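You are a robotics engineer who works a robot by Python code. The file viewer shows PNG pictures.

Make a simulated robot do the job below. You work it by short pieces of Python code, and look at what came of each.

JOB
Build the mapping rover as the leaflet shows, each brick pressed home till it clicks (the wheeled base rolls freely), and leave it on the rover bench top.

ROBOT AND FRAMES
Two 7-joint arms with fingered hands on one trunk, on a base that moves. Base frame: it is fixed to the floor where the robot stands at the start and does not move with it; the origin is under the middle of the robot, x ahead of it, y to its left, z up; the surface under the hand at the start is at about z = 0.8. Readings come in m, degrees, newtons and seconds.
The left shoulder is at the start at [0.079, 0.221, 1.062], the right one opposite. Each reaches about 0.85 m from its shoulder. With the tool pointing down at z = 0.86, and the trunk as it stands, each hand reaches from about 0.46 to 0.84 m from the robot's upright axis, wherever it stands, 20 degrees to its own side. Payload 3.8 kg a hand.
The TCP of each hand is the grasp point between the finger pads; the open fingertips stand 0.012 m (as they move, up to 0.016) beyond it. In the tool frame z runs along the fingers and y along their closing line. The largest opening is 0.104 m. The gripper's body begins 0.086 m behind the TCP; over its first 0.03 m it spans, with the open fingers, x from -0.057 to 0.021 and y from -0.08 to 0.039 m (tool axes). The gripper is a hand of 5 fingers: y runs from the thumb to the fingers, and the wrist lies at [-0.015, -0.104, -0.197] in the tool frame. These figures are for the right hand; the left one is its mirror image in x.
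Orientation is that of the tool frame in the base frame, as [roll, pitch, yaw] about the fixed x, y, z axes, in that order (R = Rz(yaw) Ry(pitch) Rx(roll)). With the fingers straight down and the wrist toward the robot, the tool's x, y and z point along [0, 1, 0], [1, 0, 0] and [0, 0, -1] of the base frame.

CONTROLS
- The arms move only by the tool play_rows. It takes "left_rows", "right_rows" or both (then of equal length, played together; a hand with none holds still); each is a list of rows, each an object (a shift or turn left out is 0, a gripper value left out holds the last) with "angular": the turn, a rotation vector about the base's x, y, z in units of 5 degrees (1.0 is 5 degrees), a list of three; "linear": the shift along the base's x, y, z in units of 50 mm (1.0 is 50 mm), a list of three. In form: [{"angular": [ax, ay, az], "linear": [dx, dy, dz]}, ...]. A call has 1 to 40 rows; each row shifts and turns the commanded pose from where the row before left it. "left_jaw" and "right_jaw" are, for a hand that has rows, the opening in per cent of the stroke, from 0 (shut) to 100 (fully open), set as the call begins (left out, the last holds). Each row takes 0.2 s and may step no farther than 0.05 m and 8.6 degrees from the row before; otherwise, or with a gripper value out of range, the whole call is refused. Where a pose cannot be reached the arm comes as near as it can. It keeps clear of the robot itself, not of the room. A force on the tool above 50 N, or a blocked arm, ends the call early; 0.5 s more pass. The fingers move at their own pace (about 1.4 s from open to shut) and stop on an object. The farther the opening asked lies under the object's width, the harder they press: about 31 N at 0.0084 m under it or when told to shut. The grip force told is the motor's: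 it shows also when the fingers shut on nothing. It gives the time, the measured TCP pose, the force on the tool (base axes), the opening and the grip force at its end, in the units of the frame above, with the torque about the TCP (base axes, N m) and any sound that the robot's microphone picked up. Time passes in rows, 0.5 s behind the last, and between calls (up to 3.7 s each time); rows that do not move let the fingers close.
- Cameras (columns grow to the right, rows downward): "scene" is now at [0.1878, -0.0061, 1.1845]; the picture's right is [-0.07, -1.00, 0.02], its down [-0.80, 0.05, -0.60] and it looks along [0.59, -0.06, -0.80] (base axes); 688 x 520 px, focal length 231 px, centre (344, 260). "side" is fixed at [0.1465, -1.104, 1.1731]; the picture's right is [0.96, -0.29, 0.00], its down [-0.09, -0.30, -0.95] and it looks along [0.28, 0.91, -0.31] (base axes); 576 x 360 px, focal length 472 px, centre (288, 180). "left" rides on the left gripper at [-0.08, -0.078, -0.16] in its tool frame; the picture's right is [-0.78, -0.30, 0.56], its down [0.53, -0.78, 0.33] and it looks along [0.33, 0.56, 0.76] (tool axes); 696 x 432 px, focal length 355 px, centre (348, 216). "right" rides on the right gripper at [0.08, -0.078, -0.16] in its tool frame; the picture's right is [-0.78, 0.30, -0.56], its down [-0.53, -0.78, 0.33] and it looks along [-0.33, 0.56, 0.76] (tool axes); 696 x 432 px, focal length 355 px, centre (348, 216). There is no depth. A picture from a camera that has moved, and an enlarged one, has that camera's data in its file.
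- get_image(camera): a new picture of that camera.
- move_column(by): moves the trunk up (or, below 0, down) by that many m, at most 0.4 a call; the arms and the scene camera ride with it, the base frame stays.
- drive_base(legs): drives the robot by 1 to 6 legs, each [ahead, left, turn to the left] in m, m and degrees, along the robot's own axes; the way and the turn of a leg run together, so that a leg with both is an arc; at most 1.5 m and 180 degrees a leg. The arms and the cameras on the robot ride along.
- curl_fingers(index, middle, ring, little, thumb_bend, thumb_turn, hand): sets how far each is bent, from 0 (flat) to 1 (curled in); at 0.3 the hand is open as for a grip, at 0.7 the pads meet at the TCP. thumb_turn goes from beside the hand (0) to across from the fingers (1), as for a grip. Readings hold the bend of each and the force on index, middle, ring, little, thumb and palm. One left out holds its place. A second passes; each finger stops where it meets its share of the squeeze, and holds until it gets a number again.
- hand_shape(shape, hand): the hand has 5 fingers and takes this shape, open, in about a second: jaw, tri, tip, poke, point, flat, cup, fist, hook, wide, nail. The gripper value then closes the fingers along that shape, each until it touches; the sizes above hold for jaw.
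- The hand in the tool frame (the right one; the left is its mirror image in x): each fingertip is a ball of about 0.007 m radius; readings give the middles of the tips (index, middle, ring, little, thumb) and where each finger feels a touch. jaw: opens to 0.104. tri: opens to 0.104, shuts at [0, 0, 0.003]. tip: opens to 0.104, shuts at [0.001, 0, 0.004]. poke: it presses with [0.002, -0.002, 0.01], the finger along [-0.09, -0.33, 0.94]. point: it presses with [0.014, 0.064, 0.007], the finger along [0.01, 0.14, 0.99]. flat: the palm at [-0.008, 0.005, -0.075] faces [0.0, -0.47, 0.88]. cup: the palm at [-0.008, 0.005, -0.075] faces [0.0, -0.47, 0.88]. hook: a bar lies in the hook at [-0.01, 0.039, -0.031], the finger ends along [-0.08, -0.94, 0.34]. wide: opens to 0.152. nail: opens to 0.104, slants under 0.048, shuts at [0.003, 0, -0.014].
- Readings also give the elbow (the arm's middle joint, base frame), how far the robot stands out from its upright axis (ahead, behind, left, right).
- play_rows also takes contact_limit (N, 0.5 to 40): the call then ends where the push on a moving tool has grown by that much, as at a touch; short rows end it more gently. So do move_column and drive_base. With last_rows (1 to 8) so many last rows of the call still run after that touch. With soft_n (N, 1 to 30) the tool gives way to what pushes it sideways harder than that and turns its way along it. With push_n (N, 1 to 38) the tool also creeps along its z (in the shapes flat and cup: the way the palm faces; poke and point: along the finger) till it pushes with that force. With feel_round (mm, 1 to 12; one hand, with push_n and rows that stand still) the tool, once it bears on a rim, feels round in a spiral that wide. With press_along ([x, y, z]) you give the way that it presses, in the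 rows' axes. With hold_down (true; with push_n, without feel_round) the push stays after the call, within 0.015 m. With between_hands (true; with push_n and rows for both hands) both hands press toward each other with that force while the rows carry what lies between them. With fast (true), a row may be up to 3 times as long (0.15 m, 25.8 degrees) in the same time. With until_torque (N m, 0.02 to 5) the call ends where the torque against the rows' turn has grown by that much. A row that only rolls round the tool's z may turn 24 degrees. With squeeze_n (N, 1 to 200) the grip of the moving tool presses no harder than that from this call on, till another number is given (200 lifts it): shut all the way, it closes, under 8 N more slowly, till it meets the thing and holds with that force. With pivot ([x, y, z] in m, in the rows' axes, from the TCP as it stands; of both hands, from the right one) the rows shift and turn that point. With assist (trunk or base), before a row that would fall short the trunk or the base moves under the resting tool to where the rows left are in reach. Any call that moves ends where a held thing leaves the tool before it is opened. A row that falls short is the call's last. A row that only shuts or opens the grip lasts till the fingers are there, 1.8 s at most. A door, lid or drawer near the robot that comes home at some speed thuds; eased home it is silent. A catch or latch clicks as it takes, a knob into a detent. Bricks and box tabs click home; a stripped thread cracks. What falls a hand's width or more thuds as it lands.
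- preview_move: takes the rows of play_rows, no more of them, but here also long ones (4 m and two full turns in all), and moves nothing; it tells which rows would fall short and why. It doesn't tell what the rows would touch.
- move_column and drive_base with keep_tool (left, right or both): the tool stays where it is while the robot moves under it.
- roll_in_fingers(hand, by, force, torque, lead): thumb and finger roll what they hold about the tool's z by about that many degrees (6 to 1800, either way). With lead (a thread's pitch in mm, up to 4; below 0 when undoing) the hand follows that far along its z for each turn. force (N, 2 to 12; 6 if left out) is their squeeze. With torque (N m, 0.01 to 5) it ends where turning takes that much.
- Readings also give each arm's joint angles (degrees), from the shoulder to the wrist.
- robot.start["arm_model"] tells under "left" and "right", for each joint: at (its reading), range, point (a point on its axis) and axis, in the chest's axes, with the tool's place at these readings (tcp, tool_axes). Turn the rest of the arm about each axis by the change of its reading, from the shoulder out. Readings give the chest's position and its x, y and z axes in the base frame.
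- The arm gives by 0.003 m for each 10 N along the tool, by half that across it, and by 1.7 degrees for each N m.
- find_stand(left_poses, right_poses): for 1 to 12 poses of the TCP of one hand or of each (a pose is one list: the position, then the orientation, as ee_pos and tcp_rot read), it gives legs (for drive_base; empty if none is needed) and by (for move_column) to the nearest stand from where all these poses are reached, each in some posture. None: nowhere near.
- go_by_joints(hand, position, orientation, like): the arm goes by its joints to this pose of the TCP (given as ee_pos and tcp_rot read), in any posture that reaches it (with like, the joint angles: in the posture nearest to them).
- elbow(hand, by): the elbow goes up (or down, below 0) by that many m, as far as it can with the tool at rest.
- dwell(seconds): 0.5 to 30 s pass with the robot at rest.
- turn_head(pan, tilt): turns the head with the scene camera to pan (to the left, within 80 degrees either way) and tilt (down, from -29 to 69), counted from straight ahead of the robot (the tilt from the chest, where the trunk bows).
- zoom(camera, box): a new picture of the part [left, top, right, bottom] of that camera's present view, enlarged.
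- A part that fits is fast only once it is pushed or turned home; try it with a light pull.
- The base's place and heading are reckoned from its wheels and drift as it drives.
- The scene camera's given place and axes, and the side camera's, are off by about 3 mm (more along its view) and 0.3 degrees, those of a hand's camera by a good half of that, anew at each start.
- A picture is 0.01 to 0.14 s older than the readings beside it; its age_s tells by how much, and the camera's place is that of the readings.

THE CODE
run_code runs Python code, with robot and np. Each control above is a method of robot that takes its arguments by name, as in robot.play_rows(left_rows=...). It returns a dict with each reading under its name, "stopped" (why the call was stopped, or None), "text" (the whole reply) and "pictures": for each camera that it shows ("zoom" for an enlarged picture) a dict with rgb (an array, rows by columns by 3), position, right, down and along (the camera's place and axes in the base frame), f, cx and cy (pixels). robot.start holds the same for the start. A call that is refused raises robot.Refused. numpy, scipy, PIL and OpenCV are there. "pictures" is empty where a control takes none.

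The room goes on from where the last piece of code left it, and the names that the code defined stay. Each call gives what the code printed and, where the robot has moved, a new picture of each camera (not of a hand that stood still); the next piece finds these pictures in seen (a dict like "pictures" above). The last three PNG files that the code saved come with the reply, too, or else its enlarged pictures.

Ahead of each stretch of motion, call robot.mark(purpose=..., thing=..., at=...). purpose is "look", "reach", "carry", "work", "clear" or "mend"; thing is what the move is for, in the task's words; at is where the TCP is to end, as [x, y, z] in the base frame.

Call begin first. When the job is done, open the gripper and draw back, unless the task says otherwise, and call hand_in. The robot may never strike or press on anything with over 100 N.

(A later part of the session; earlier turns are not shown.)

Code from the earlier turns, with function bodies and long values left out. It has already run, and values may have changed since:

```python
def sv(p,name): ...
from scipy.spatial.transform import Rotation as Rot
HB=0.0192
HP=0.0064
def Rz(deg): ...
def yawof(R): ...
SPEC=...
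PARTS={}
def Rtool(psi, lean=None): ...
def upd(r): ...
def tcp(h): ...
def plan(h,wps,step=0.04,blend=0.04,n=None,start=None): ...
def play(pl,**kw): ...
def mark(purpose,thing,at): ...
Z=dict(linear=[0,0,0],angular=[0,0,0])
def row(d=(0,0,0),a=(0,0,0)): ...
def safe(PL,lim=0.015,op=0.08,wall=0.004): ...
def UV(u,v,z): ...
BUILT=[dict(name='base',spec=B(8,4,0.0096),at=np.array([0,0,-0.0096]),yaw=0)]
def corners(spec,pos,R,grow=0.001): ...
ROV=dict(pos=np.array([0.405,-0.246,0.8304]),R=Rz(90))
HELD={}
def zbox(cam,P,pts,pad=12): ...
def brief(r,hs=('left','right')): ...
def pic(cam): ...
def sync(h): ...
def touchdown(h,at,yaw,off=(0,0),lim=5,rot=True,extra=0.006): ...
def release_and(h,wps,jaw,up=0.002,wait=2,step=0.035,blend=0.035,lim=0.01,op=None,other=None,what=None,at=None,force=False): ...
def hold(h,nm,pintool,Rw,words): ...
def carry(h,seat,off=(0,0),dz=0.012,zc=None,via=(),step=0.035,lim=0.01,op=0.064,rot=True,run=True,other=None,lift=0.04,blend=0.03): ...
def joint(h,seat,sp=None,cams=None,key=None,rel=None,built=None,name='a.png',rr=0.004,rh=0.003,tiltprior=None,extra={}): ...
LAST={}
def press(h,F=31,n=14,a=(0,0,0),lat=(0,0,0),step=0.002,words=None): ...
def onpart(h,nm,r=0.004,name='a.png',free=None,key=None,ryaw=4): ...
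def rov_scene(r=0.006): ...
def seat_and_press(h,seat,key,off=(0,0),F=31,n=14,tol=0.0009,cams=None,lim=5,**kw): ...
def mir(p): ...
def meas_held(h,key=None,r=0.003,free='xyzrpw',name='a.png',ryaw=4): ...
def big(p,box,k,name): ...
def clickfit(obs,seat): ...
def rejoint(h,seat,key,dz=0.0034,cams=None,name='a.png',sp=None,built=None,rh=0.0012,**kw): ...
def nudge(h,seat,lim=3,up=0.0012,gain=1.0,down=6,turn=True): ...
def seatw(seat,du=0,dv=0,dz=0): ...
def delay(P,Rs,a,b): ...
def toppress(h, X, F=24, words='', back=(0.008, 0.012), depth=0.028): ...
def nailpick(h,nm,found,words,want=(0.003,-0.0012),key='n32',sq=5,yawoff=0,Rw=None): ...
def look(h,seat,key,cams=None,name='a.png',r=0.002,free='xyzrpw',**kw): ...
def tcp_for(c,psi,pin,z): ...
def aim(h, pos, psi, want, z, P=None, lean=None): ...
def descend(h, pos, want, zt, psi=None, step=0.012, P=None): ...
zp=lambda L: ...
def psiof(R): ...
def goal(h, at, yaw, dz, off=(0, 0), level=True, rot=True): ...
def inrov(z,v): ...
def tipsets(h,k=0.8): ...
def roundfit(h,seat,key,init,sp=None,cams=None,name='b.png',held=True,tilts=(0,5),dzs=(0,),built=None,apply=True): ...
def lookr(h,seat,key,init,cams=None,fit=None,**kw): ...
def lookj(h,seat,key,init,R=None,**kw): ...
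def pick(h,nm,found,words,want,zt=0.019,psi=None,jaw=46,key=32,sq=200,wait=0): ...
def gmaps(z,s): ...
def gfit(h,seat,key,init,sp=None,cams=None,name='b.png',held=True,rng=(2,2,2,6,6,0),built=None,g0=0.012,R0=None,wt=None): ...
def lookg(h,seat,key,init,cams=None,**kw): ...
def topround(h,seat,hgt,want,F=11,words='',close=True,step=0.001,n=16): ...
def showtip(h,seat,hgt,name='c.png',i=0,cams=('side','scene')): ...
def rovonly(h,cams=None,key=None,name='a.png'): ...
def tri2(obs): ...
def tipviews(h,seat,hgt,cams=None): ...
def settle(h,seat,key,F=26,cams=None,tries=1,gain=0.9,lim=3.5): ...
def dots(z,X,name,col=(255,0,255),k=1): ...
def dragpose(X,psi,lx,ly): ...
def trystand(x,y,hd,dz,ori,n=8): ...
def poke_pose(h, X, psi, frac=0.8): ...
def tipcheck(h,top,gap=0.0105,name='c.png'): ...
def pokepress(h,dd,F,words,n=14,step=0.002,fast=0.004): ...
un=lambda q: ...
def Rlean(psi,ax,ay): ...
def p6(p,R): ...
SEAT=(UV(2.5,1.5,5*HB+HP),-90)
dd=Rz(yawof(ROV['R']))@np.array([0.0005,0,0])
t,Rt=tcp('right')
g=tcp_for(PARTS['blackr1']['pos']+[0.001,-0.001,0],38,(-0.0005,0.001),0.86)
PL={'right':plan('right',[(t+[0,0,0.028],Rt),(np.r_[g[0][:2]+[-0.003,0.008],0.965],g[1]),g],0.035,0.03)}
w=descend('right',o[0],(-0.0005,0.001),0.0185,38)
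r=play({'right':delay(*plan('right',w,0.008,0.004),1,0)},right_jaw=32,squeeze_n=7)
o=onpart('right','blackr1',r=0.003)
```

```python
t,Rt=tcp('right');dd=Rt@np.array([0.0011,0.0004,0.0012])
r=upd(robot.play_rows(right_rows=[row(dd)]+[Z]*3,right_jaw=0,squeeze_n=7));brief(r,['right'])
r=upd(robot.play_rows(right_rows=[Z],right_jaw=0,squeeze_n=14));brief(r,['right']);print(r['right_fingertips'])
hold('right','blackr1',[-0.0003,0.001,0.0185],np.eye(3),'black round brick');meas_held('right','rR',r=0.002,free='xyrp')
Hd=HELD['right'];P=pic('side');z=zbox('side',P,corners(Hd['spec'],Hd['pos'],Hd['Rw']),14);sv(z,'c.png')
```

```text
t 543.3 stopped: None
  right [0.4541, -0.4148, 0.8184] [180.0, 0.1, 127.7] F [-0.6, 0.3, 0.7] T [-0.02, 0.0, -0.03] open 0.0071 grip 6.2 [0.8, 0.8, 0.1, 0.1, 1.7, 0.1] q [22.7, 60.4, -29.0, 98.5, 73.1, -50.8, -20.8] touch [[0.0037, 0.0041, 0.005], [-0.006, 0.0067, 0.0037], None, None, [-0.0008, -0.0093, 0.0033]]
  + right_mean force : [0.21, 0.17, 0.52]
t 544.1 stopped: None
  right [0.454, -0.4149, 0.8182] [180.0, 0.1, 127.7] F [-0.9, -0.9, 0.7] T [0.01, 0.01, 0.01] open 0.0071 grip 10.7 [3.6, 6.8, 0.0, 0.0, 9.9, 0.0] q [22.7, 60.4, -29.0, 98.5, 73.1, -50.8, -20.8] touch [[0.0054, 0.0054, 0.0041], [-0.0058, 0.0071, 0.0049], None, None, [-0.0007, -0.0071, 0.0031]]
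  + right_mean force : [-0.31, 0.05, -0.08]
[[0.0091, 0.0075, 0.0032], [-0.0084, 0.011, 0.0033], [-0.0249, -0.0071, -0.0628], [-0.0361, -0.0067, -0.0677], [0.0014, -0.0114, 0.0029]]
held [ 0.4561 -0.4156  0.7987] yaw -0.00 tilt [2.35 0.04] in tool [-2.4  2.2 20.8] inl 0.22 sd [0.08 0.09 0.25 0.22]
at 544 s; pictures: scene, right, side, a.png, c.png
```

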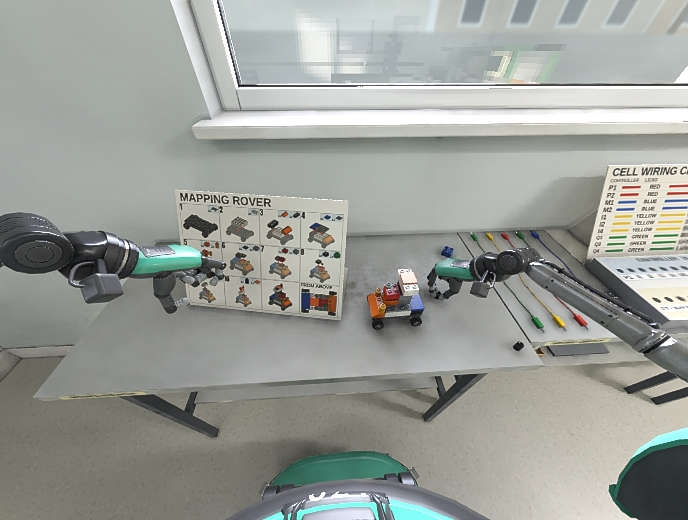

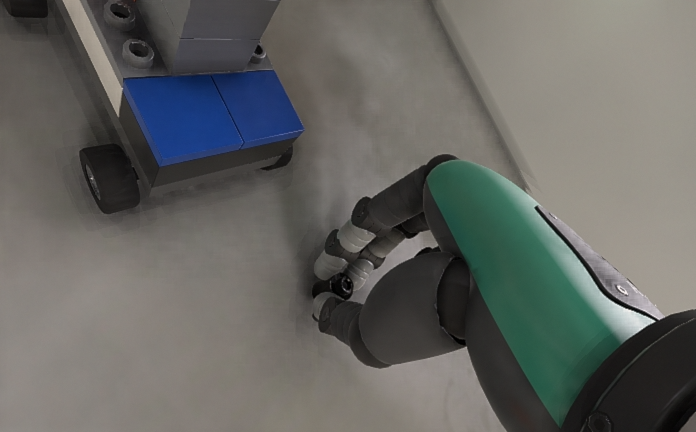

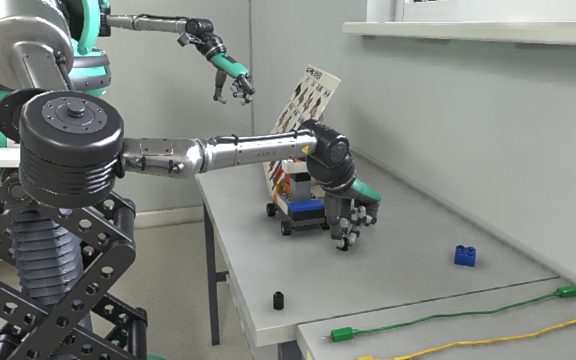

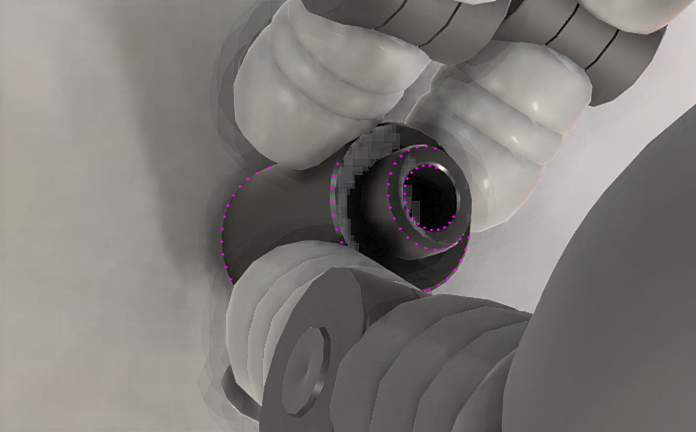

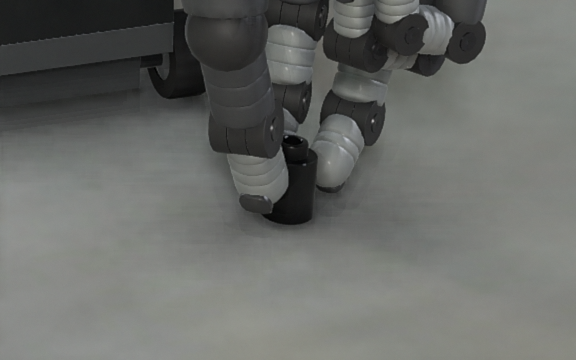

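```python
Hd=HELD['right'];t,Rt=tcp('right');Hd['p']=np.array([-0.0014,0.0013,0.0189]);Hd['R']=Rt.T@Rot.from_rotvec([0,np.radians(1),0]).as_matrix();Hd.update(psi=90,level=True)
SEAT=(UV(3,0,5*HB+HP),0);g=goal('right',*SEAT,0.011,(0,-0.001));print(g[0])
r=carry('right',SEAT,off=(0,-0.001),dz=0.011,zc=0.982,lift=0.10,via=[(np.array([0.447,-0.36,0.98]),Rtool(72))],step=0.03,blend=0.025,op=0.03)
if r:
    print(r['right_fingertips']);sync('right');rR=Rz(yawof(ROV['R']));init=rR.T@(Hd['pos']-np.r_[ROV['pos'][:2],0.8318])-SEAT[0];print(init)
    lookg('right',SEAT,'rR',init,rng=(3,3,3,8,8,0))
```

```text
[ 0.4359 -0.2893  0.9655]
right rows 18 leaf (0.094, 6, 17) wall (0.242, 9) sill 0.187 ikerr 0.0001 q [ 51.  45. -35.  96.  92. -88. -54.]
hand gap 0.301
['every row is in reach']
SAFE
t 548.1 stopped: None
  right [0.4372, -0.2874, 0.9638] [179.1, 0.6, -179.8] F [-0.6, 0.4, -1.2] T [0.01, -0.01, -0.04] open 0.0079 grip 12.2 [4.2, 8.3, 0.0, 0.0, 11.4, 0.0] q [50.5, 44.3, -34.4, 95.9, 91.4, -89.0, -53.8] touch [[0.004, 0.0056, 0.0032], [-0.0075, 0.0071, 0.0048], None, None, [-0.0011, -0.0068, 0.0035]]
[[0.0076, 0.0078, 0.0023], [-0.0084, 0.011, 0.0033], [-0.0252, -0.0052, -0.065], [-0.0371, -0.0049, -0.071], [0.0002, -0.0125, 0.0033]]
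[ 0.0006 -0.001   0.0107]
part - seat (u,v,z mm) [-0.94 -1.52 12.72] turn [-1.26  4.07] sd [0.13 0.08 0.13 0.21 0.33 0.1 ] {('right', 'rover'): 1504, ('right', 'part'): 43, ('scene', 'rover'): 1374, ('scene', 'part'): 24, ('side', 'rover'): 896, ('side', 'part'): 23}
   rover in right [ 0.415  -0.2789  0.8317] 91.77 [-0.14  0.27]
   rover in scene [ 0.4159 -0.2815  0.8287] 91.88 [0.1  0.02]
   rover in side [ 0.4163 -0.2773  0.8299] 91.74 [0.03 0.06]
   in tool [-2.1  0.7 16.7]
score 135.5 u,v,z [-0.73 -1.49 12.05] lean u,v, turn [ 0.1 -0.1 -0. ]
score 135.5 u,v,z [-0.73 -1.48 12.05] lean u,v, turn [ 0.1 -0.1 -0. ]
score 135.5 u,v,z [-0.73 -1.5  12.05] lean u,v, turn [ 0.1 -0.1  0. ]
{'right': (62, 0.83), 'scene': (84, 0.88), 'side': (127, 0.52)}
at 548 s; pictures: scene, right, side, a.png, b.png
```

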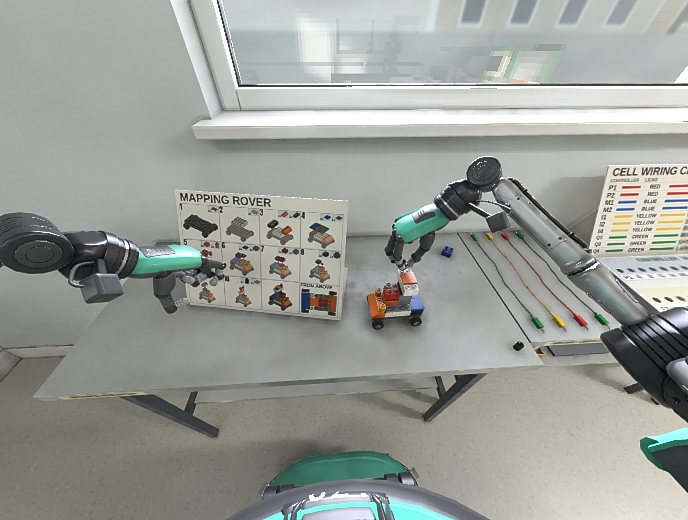

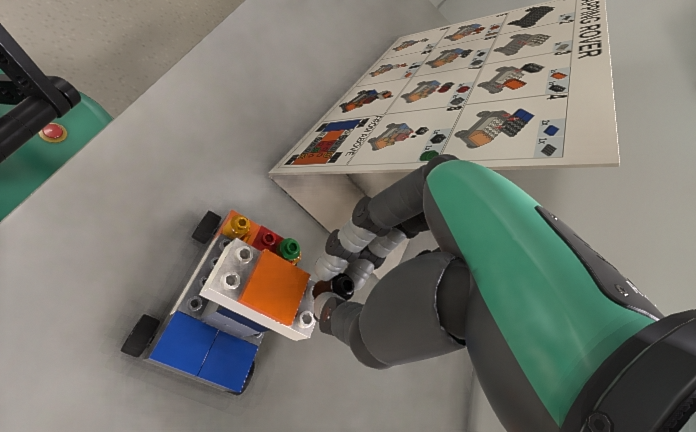

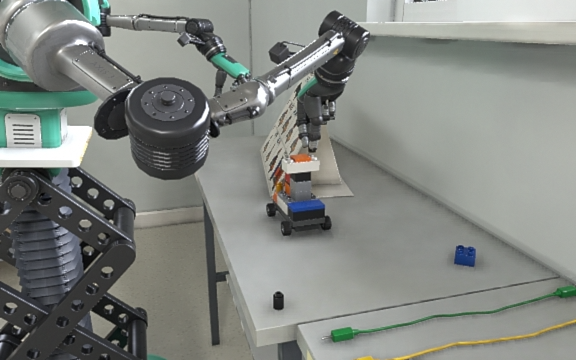

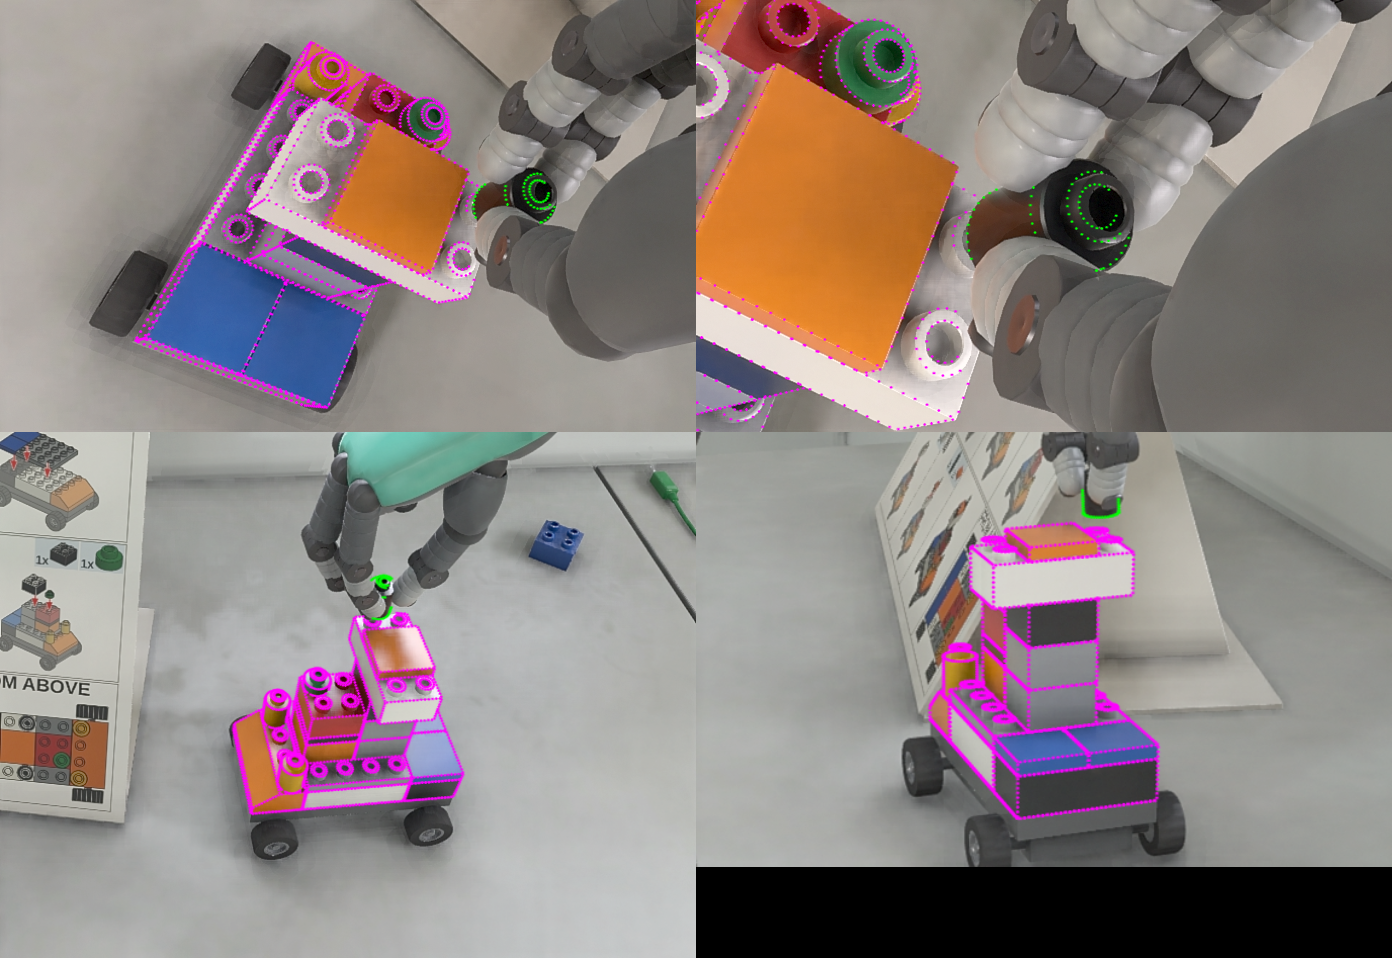

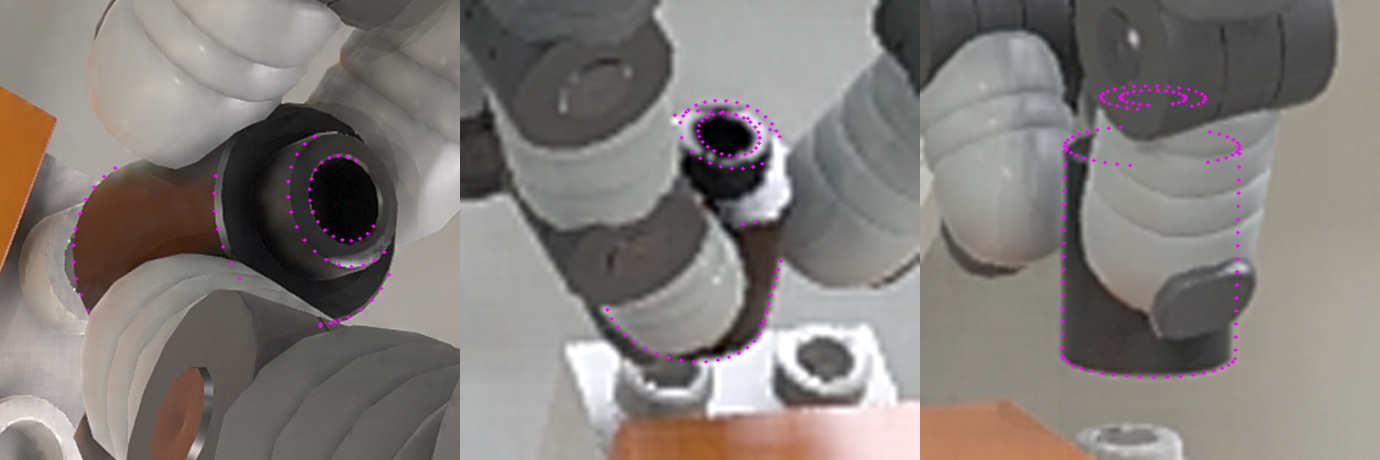

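```python
ROV['R']=Rz(yawof(ROV['R']))
r=touchdown('right',*SEAT,off=(-0.0002,-0.0004),lim=3,rot=False,extra=0.004)
lookg('right',SEAT,'rR',(0,0,0.0036),rng=(2,2,2,8,8,0))
```

```text
t 550.0 stopped: stopped in row 7 (right hand): the force on the tool changed by as much as was asked; the commanded pose now lies on the row's line, as far along as the tool got
  right [0.4354, -0.2886, 0.9567] [179.1, 0.6, -179.8] F [0.7, 0.3, -0.3] T [0.0, -0.02, 0.0] open 0.0077 grip 14.3 [4.2, 10.2, 0.1, 0.0, 13.5, 0.0] q [49.5, 44.5, -34.5, 96.0, 91.1, -88.3, -54.4] touch [[0.0053, 0.0042, 0.0028], [-0.0071, 0.0075, 0.0041], None, None, [-0.0009, -0.0072, 0.003]]
part - seat (u,v,z mm) [-1.26  0.08  4.54] turn [-1.4  -0.86] sd [0.14 0.09 0.13 0.22 0.35 0.1 ] {('right', 'rover'): 1480, ('right', 'part'): 82, ('scene', 'rover'): 1343, ('scene', 'part'): 36, ('side', 'rover'): 897, ('side', 'part'): 11}
   rover in right [ 0.4135 -0.2788  0.8322] 91.89 [-0.04  0.36]
   rover in scene [ 0.4158 -0.2815  0.8288] 91.94 [0.19 0.07]
   rover in side [ 0.4161 -0.278   0.8301] 91.72 [0.08 0.11]
   in tool [-1.8  1.  17.3]
score 119.3 u,v,z [-1.26 -0.08  4.36] lean u,v, turn [-1.1 -0.7  0. ]
score 119.0 u,v,z [ 0.48 -0.8   1.62] lean u,v, turn [-2.3 -2.7  0. ]
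score 118.8 u,v,z [-1.25 -0.11  1.71] lean u,v, turn [ 1.5 -4.1 -0. ]
{'right': (55, 0.82), 'scene': (73, 0.88), 'side': (121, 0.49)}
at 550 s; pictures: scene, right, side, a.png, b.png
```

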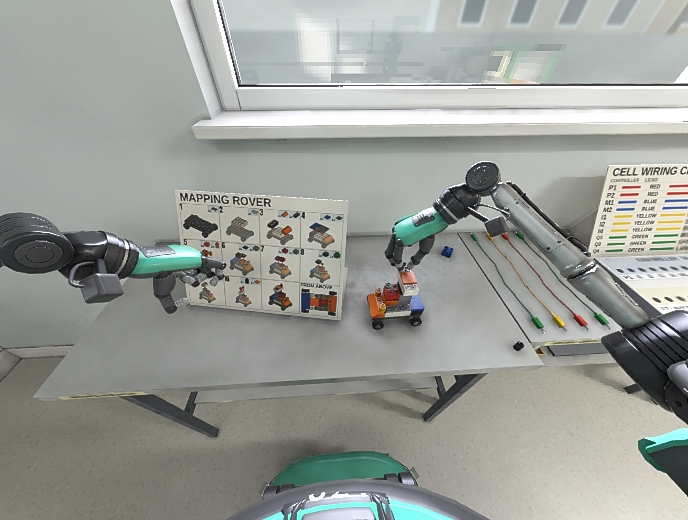

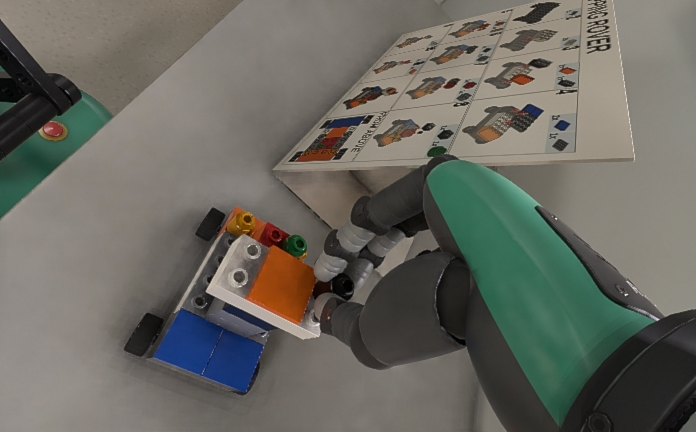

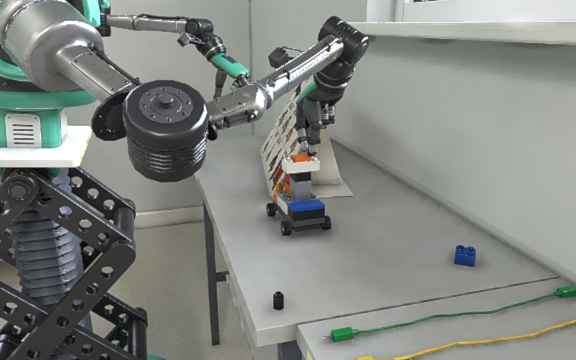

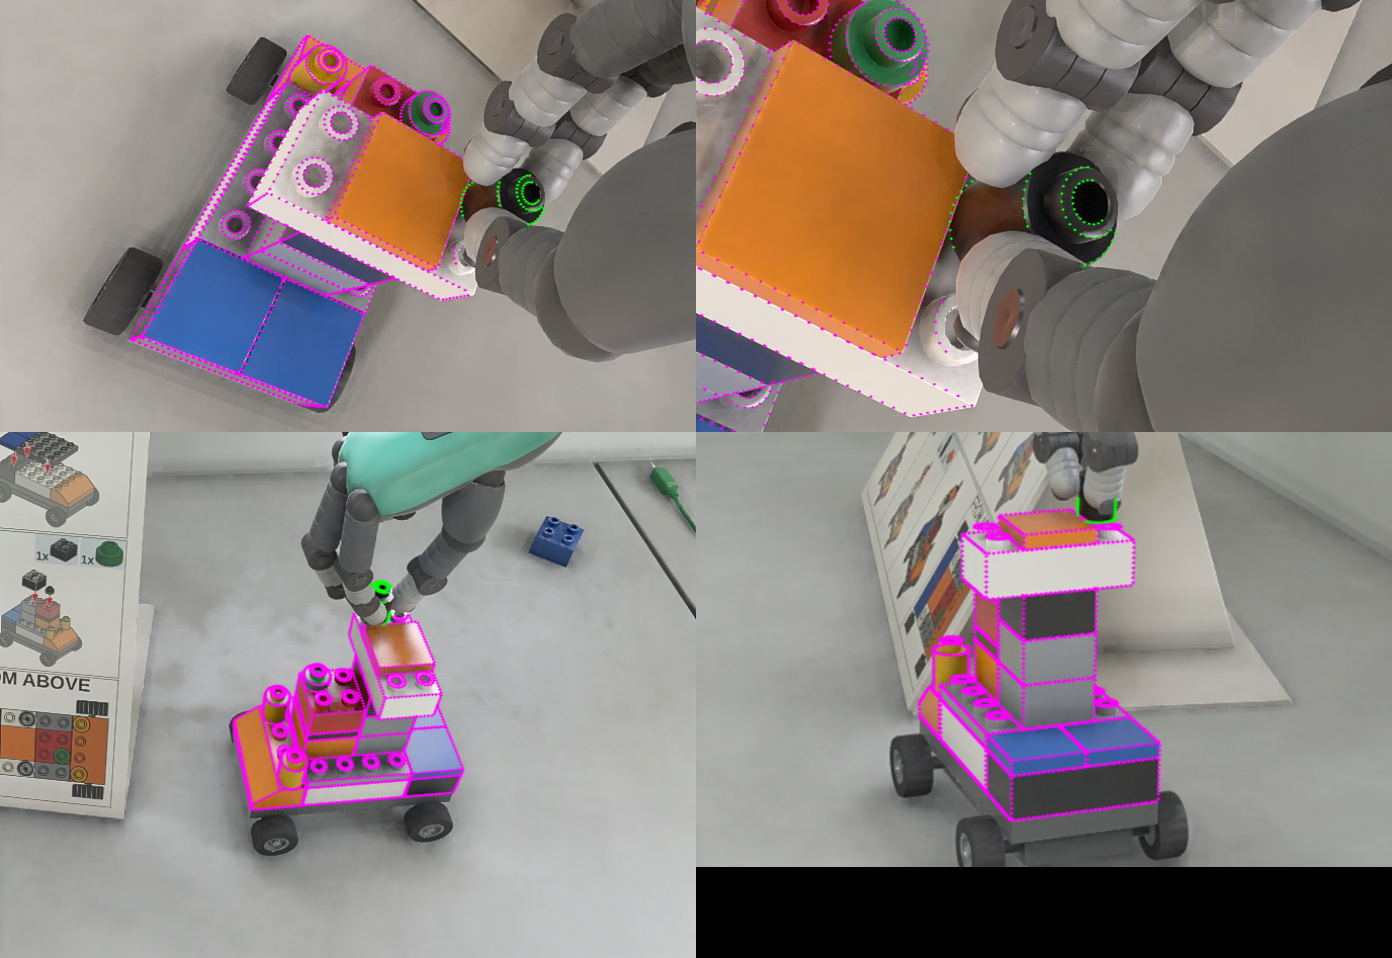

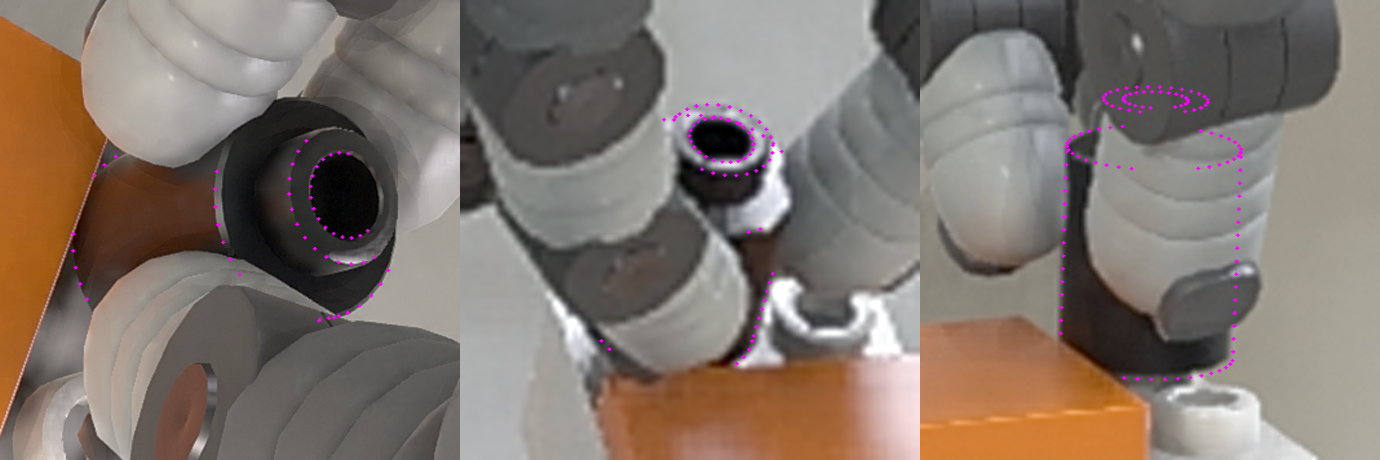

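```python
ROV['R']=Rz(yawof(ROV['R']));LAST['d']=np.array([-0.00095,0.0001,0.004])
r=nudge('right',SEAT,lim=3,up=0.001,down=7)
lookg('right',SEAT,'rR',(0,0,0.0038),rng=(2,1.5,1.2,6,6,0))
```

```text
t 552.3 stopped: stopped in row 9 (right hand): the force on the tool changed by as much as was asked; the commanded pose now lies on the row's line, as far along as the tool got
  right [0.4367, -0.2872, 0.9542] [179.2, 0.6, -179.8] F [0.6, 0.2, -1.1] T [-0.01, 0.0, 0.02] open 0.0077 grip 14.3 [4.6, 10.1, 0.0, 0.1, 13.3, 0.1] q [49.4, 44.2, -34.6, 95.8, 90.8, -88.1, -54.5] touch [[0.0057, 0.0038, 0.0026], [-0.0068, 0.0074, 0.0035], None, None, [-0.0008, -0.0072, 0.0032]]
part - seat (u,v,z mm) [-1.98  1.07  3.32] turn [ 2.22 -2.37] sd [0.17 0.14 0.15 0.32 0.39 0.1 ] {('right', 'rover'): 1453, ('right', 'part'): 72, ('scene', 'rover'): 1344, ('scene', 'part'): 12, ('side', 'rover'): 930, ('side', 'part'): 9}
   rover in right [ 0.4139 -0.2782  0.8318] 91.77 [0.19 0.33]
   rover in scene [ 0.4159 -0.2815  0.8289] 91.88 [0.25 0.05]
   rover in side [ 0.4162 -0.2779  0.8302] 91.74 [0.15 0.09]
   in tool [-0.1 -0.9 16. ]
score 112.2 u,v,z [ 0.11 -0.3   2.78] lean u,v, turn [-1.6  0.1  0. ]
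score 111.8 u,v,z [-1.99  0.18  2.87] lean u,v, turn [ 2.8 -1.  -0. ]
score 111.8 u,v,z [-1.98  0.17  2.85] lean u,v, turn [ 2.8 -1.  -0. ]
{'right': (54, 0.8), 'scene': (64, 0.88), 'side': (129, 0.45)}
at 552 s; pictures: scene, side, a.png, b.png
```

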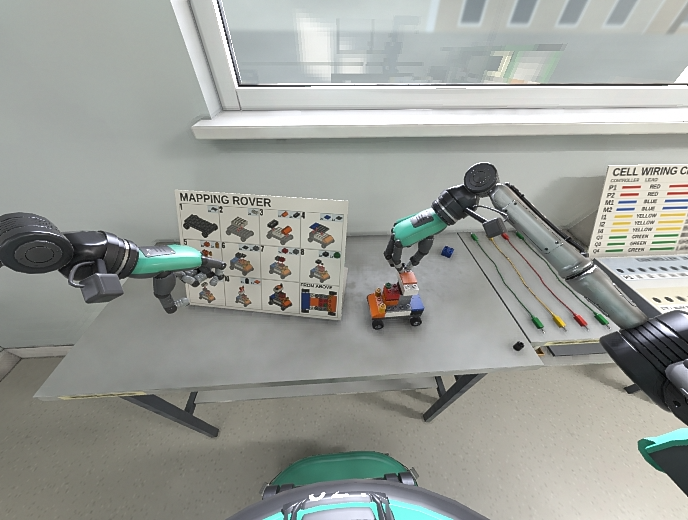

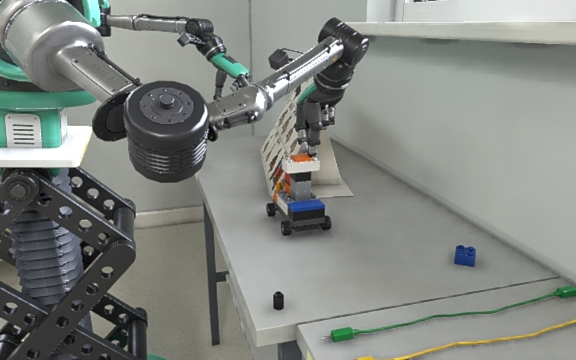

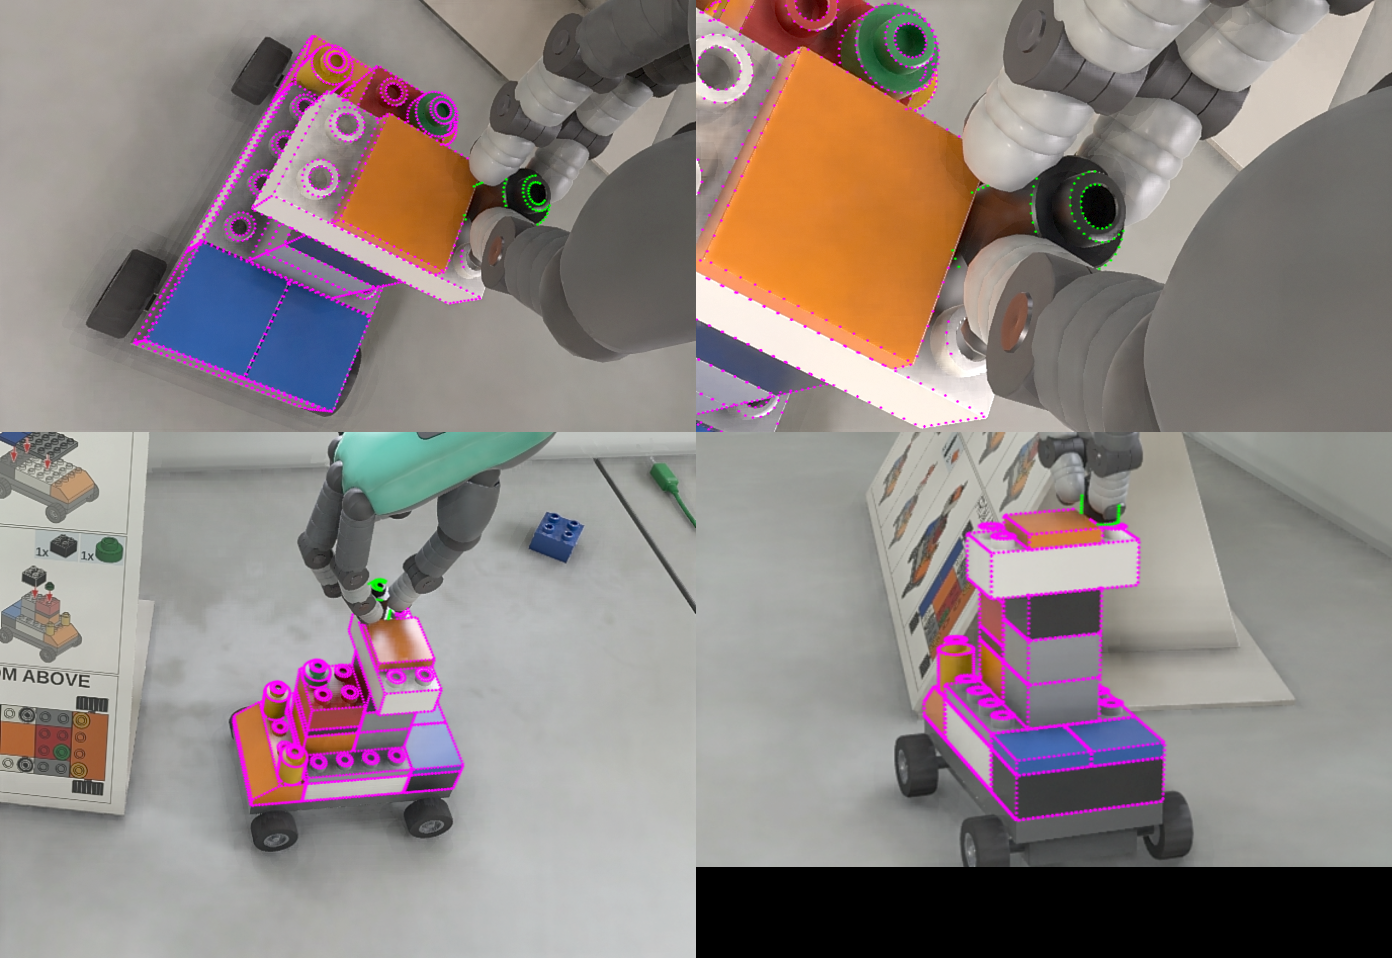

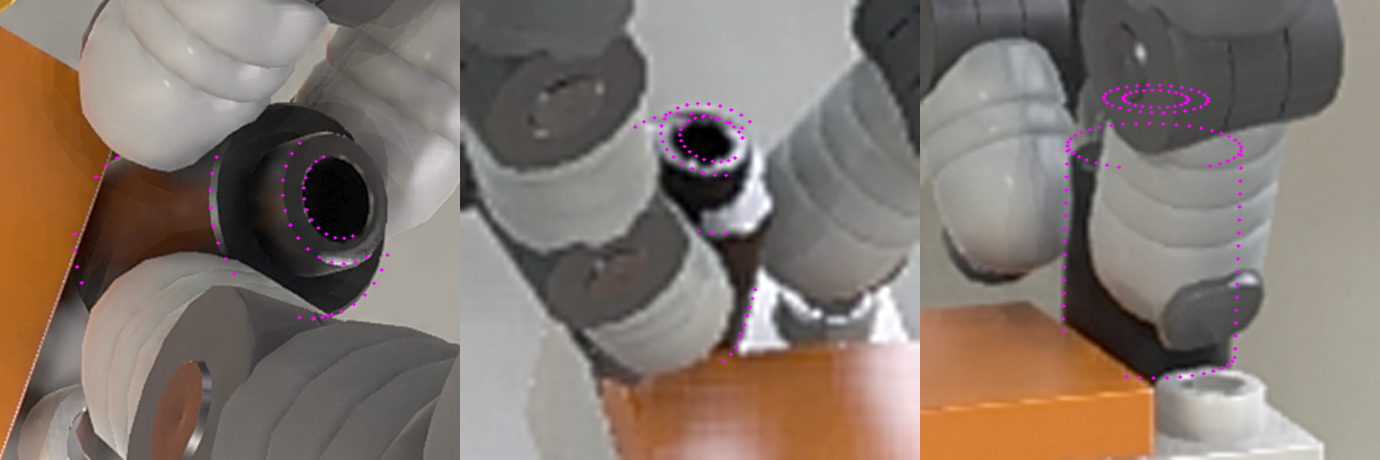

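```python
r=press('right',15,10,step=0.0015);print(r['right_fingertips'])
lookg('right',SEAT,'rR',(0,0,0.001),rng=(1,1,2,6,6,0))
```

```text
t 554.7 stopped: stopped in row 9 (right hand): the force on the tool changed by as much as was asked; the commanded pose now lies on the row's line, as far along as the tool got
  right [0.4382, -0.286, 0.9531] [179.1, 0.6, -179.8] F [-1.1, 0.1, 2.6] T [0.03, 0.02, 0.02] open 0.0077 grip 13.6 [6.1, 10.1, 0.0, 0.1, 13.0, 0.0] q [49.3, 44.1, -34.6, 95.6, 90.6, -88.0, -54.7] touch [[0.0053, 0.0045, 0.0035], [-0.0072, 0.0068, 0.0037], None, None, [0.0, -0.0071, 0.003]]
  + heard : click
[[0.0091, 0.0068, 0.0034], [-0.0084, 0.011, 0.0033], [-0.0252, -0.0052, -0.065], [-0.0371, -0.0049, -0.071], [-0.0003, -0.0121, 0.0023]]
part - seat (u,v,z mm) [ 0.19 -1.1  -0.11] turn [-4.62  6.47] sd [0.26 0.21 0.22 0.59 0.62 0.11] {('right', 'rover'): 1334, ('right', 'part'): 39, ('scene', 'rover'): 1335, ('scene', 'part'): 9, ('side', 'rover'): 935, ('side', 'part'): 10}
   rover in right [ 0.4155 -0.2775  0.8326] 92.32 [0.14 0.24]
   rover in scene [ 0.4168 -0.2812  0.8287] 92.47 [0.18 0.12]
   rover in side [ 0.417  -0.2775  0.8301] 92.26 [0.05 0.12]
   in tool [-2.1  1.  17.6]
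score 99.7 u,v,z [-0.71 -0.35  1.05] lean u,v, turn [0.1 1.  0. ]
score 99.7 u,v,z [-0.39 -0.42  0.35] lean u,v, turn [-0.2  0.2  0. ]
score 99.6 u,v,z [-0.42 -0.41  0.34] lean u,v, turn [-0.1  0.2  0. ]
{'right': (49, 0.81), 'scene': (55, 0.84), 'side': (118, 0.45)}
at 555 s; pictures: scene, side, a.png, b.png
```

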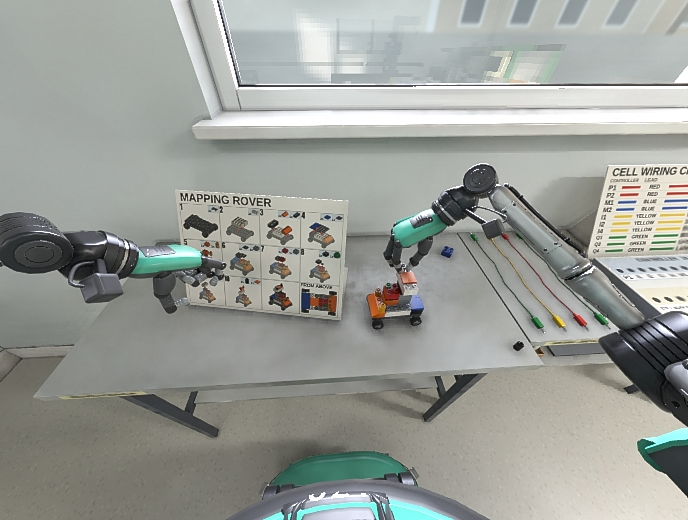

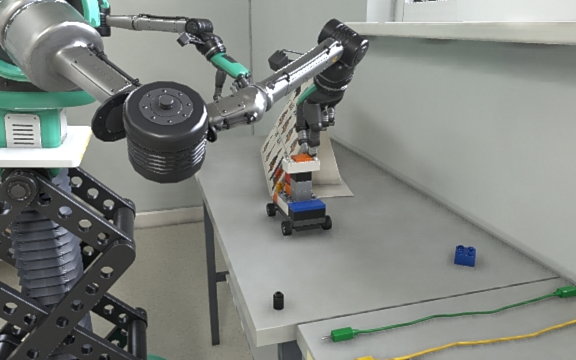

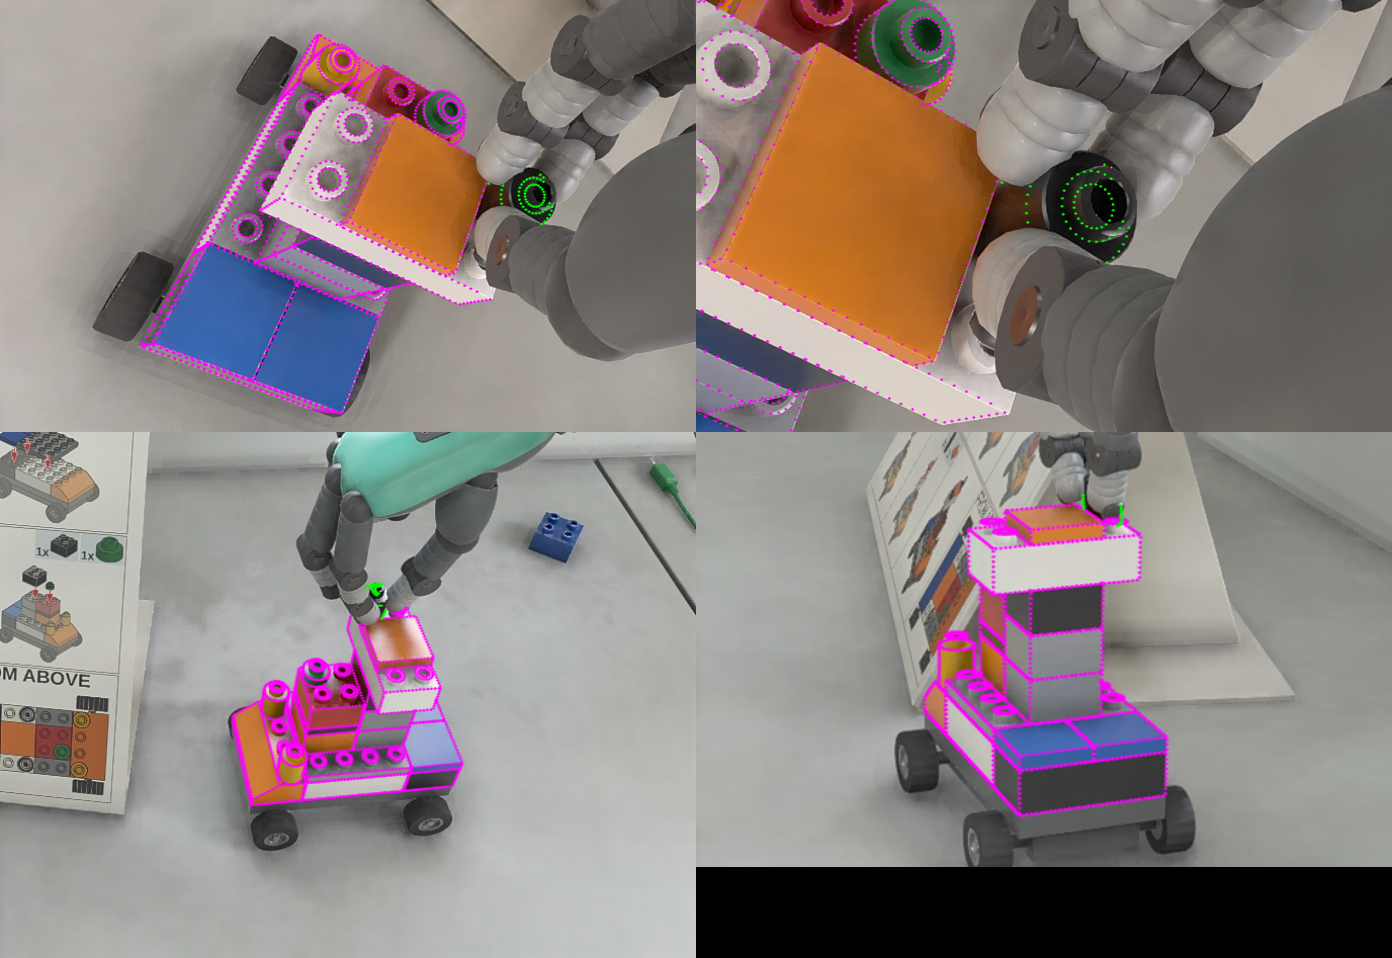

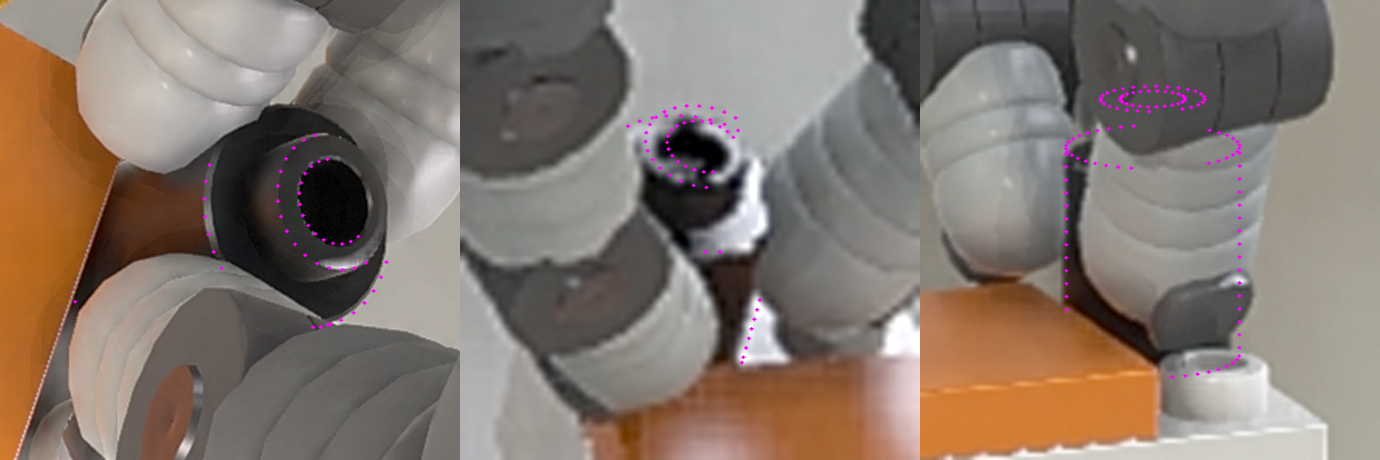

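```python
SEAT1=SEAT;t,Rt=tcp('right');g=tcp_for(PARTS['blackr2']['pos']+[0.001,-0.002,0],25,(-0.0005,0.001),0.852)
wr=[(t+[0,0,0.04],None),(np.array([0.41,-0.37,0.985]),Rtool(72)),(np.r_[g[0][:2]+[0.008,0.012],0.91],Rtool(28)),g]
r=release_and('right',wr,32,up=0.0008,wait=2,step=0.035,blend=0.025,what=('reach','second black round brick'))
if r:
    o=onpart('right','blackr2',r=0.006,name='c.png');rov_scene()
    joint('right',SEAT1,sp=SPEC['r1'],cams=('scene','side'),rel=(SEAT1[0].copy(),np.eye(3)),rh=0,name='a.png')
    gfit('right',SEAT1,None,(0,0,0.001),sp=SPEC['r1'],held=False,rng=(1.5,1.5,2.5,6,6,0))
```

```text
right rows 17 leaf (0.089, 6, 0) wall (0.253, 13) sill 0.185 ikerr 0.0001 q [ 28. 113. -65. 117. 140. -13. -59.]
hand gap 0.299
['every row is in reach']
SAFE
t 560.6 stopped: None
  right [0.2952, -0.557, 0.8523] [179.8, -0.3, 115.1] F [-1.1, 0.2, 0.1] T [0.01, 0.01, 0.04] open 0.0336 grip 0.0 [0.0, 0.1, 0.1, 0.0, 0.0, 0.0] q [28.7, 113.0, -66.4, 117.1, 143.0, -13.1, -62.2] touch None
right blackr2 [ 0.2974 -0.5539  0.8   ] yaw 0.0 in tool [ 0.8  4.1 52.6] inl 0.61
rover/scene [ 0.4161 -0.2819  0.83  ] yaw 92.54 tilt [0. 0.] inl 0.64 1777 sd [0.04 0.03 0.06]
part - seat (u,v,z mm) [-0.09  0.33 -0.17] turn [-0.51 -1.4 ] sd [0.16 0.17 0.08 0.56 0.5  0.1 ] {('scene', 'rover'): 1400, ('scene', 'part'): 69, ('side', 'rover'): 481, ('side', 'part'): 56}
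   rover in scene [ 0.4166 -0.2823  0.829 ] 92.47 [0.18 0.06]
   rover in side [ 0.4171 -0.2783  0.83  ] 92.15 [0.06 0.18]
score 134.4 u,v,z [-0.54 -0.11 -0.2 ] lean u,v, turn [ 3.1  1.  -0. ]
score 134.4 u,v,z [-0.54 -0.11 -0.22] lean u,v, turn [ 3.1  1.  -0. ]
score 134.4 u,v,z [-0.64 -0.18 -0.16] lean u,v, turn [2.9 1.3 0. ]
{'scene': (132, 0.88), 'side': (130, 0.83)}
at 561 s; pictures: scene, right, side, c.png, a.png, b.png
```

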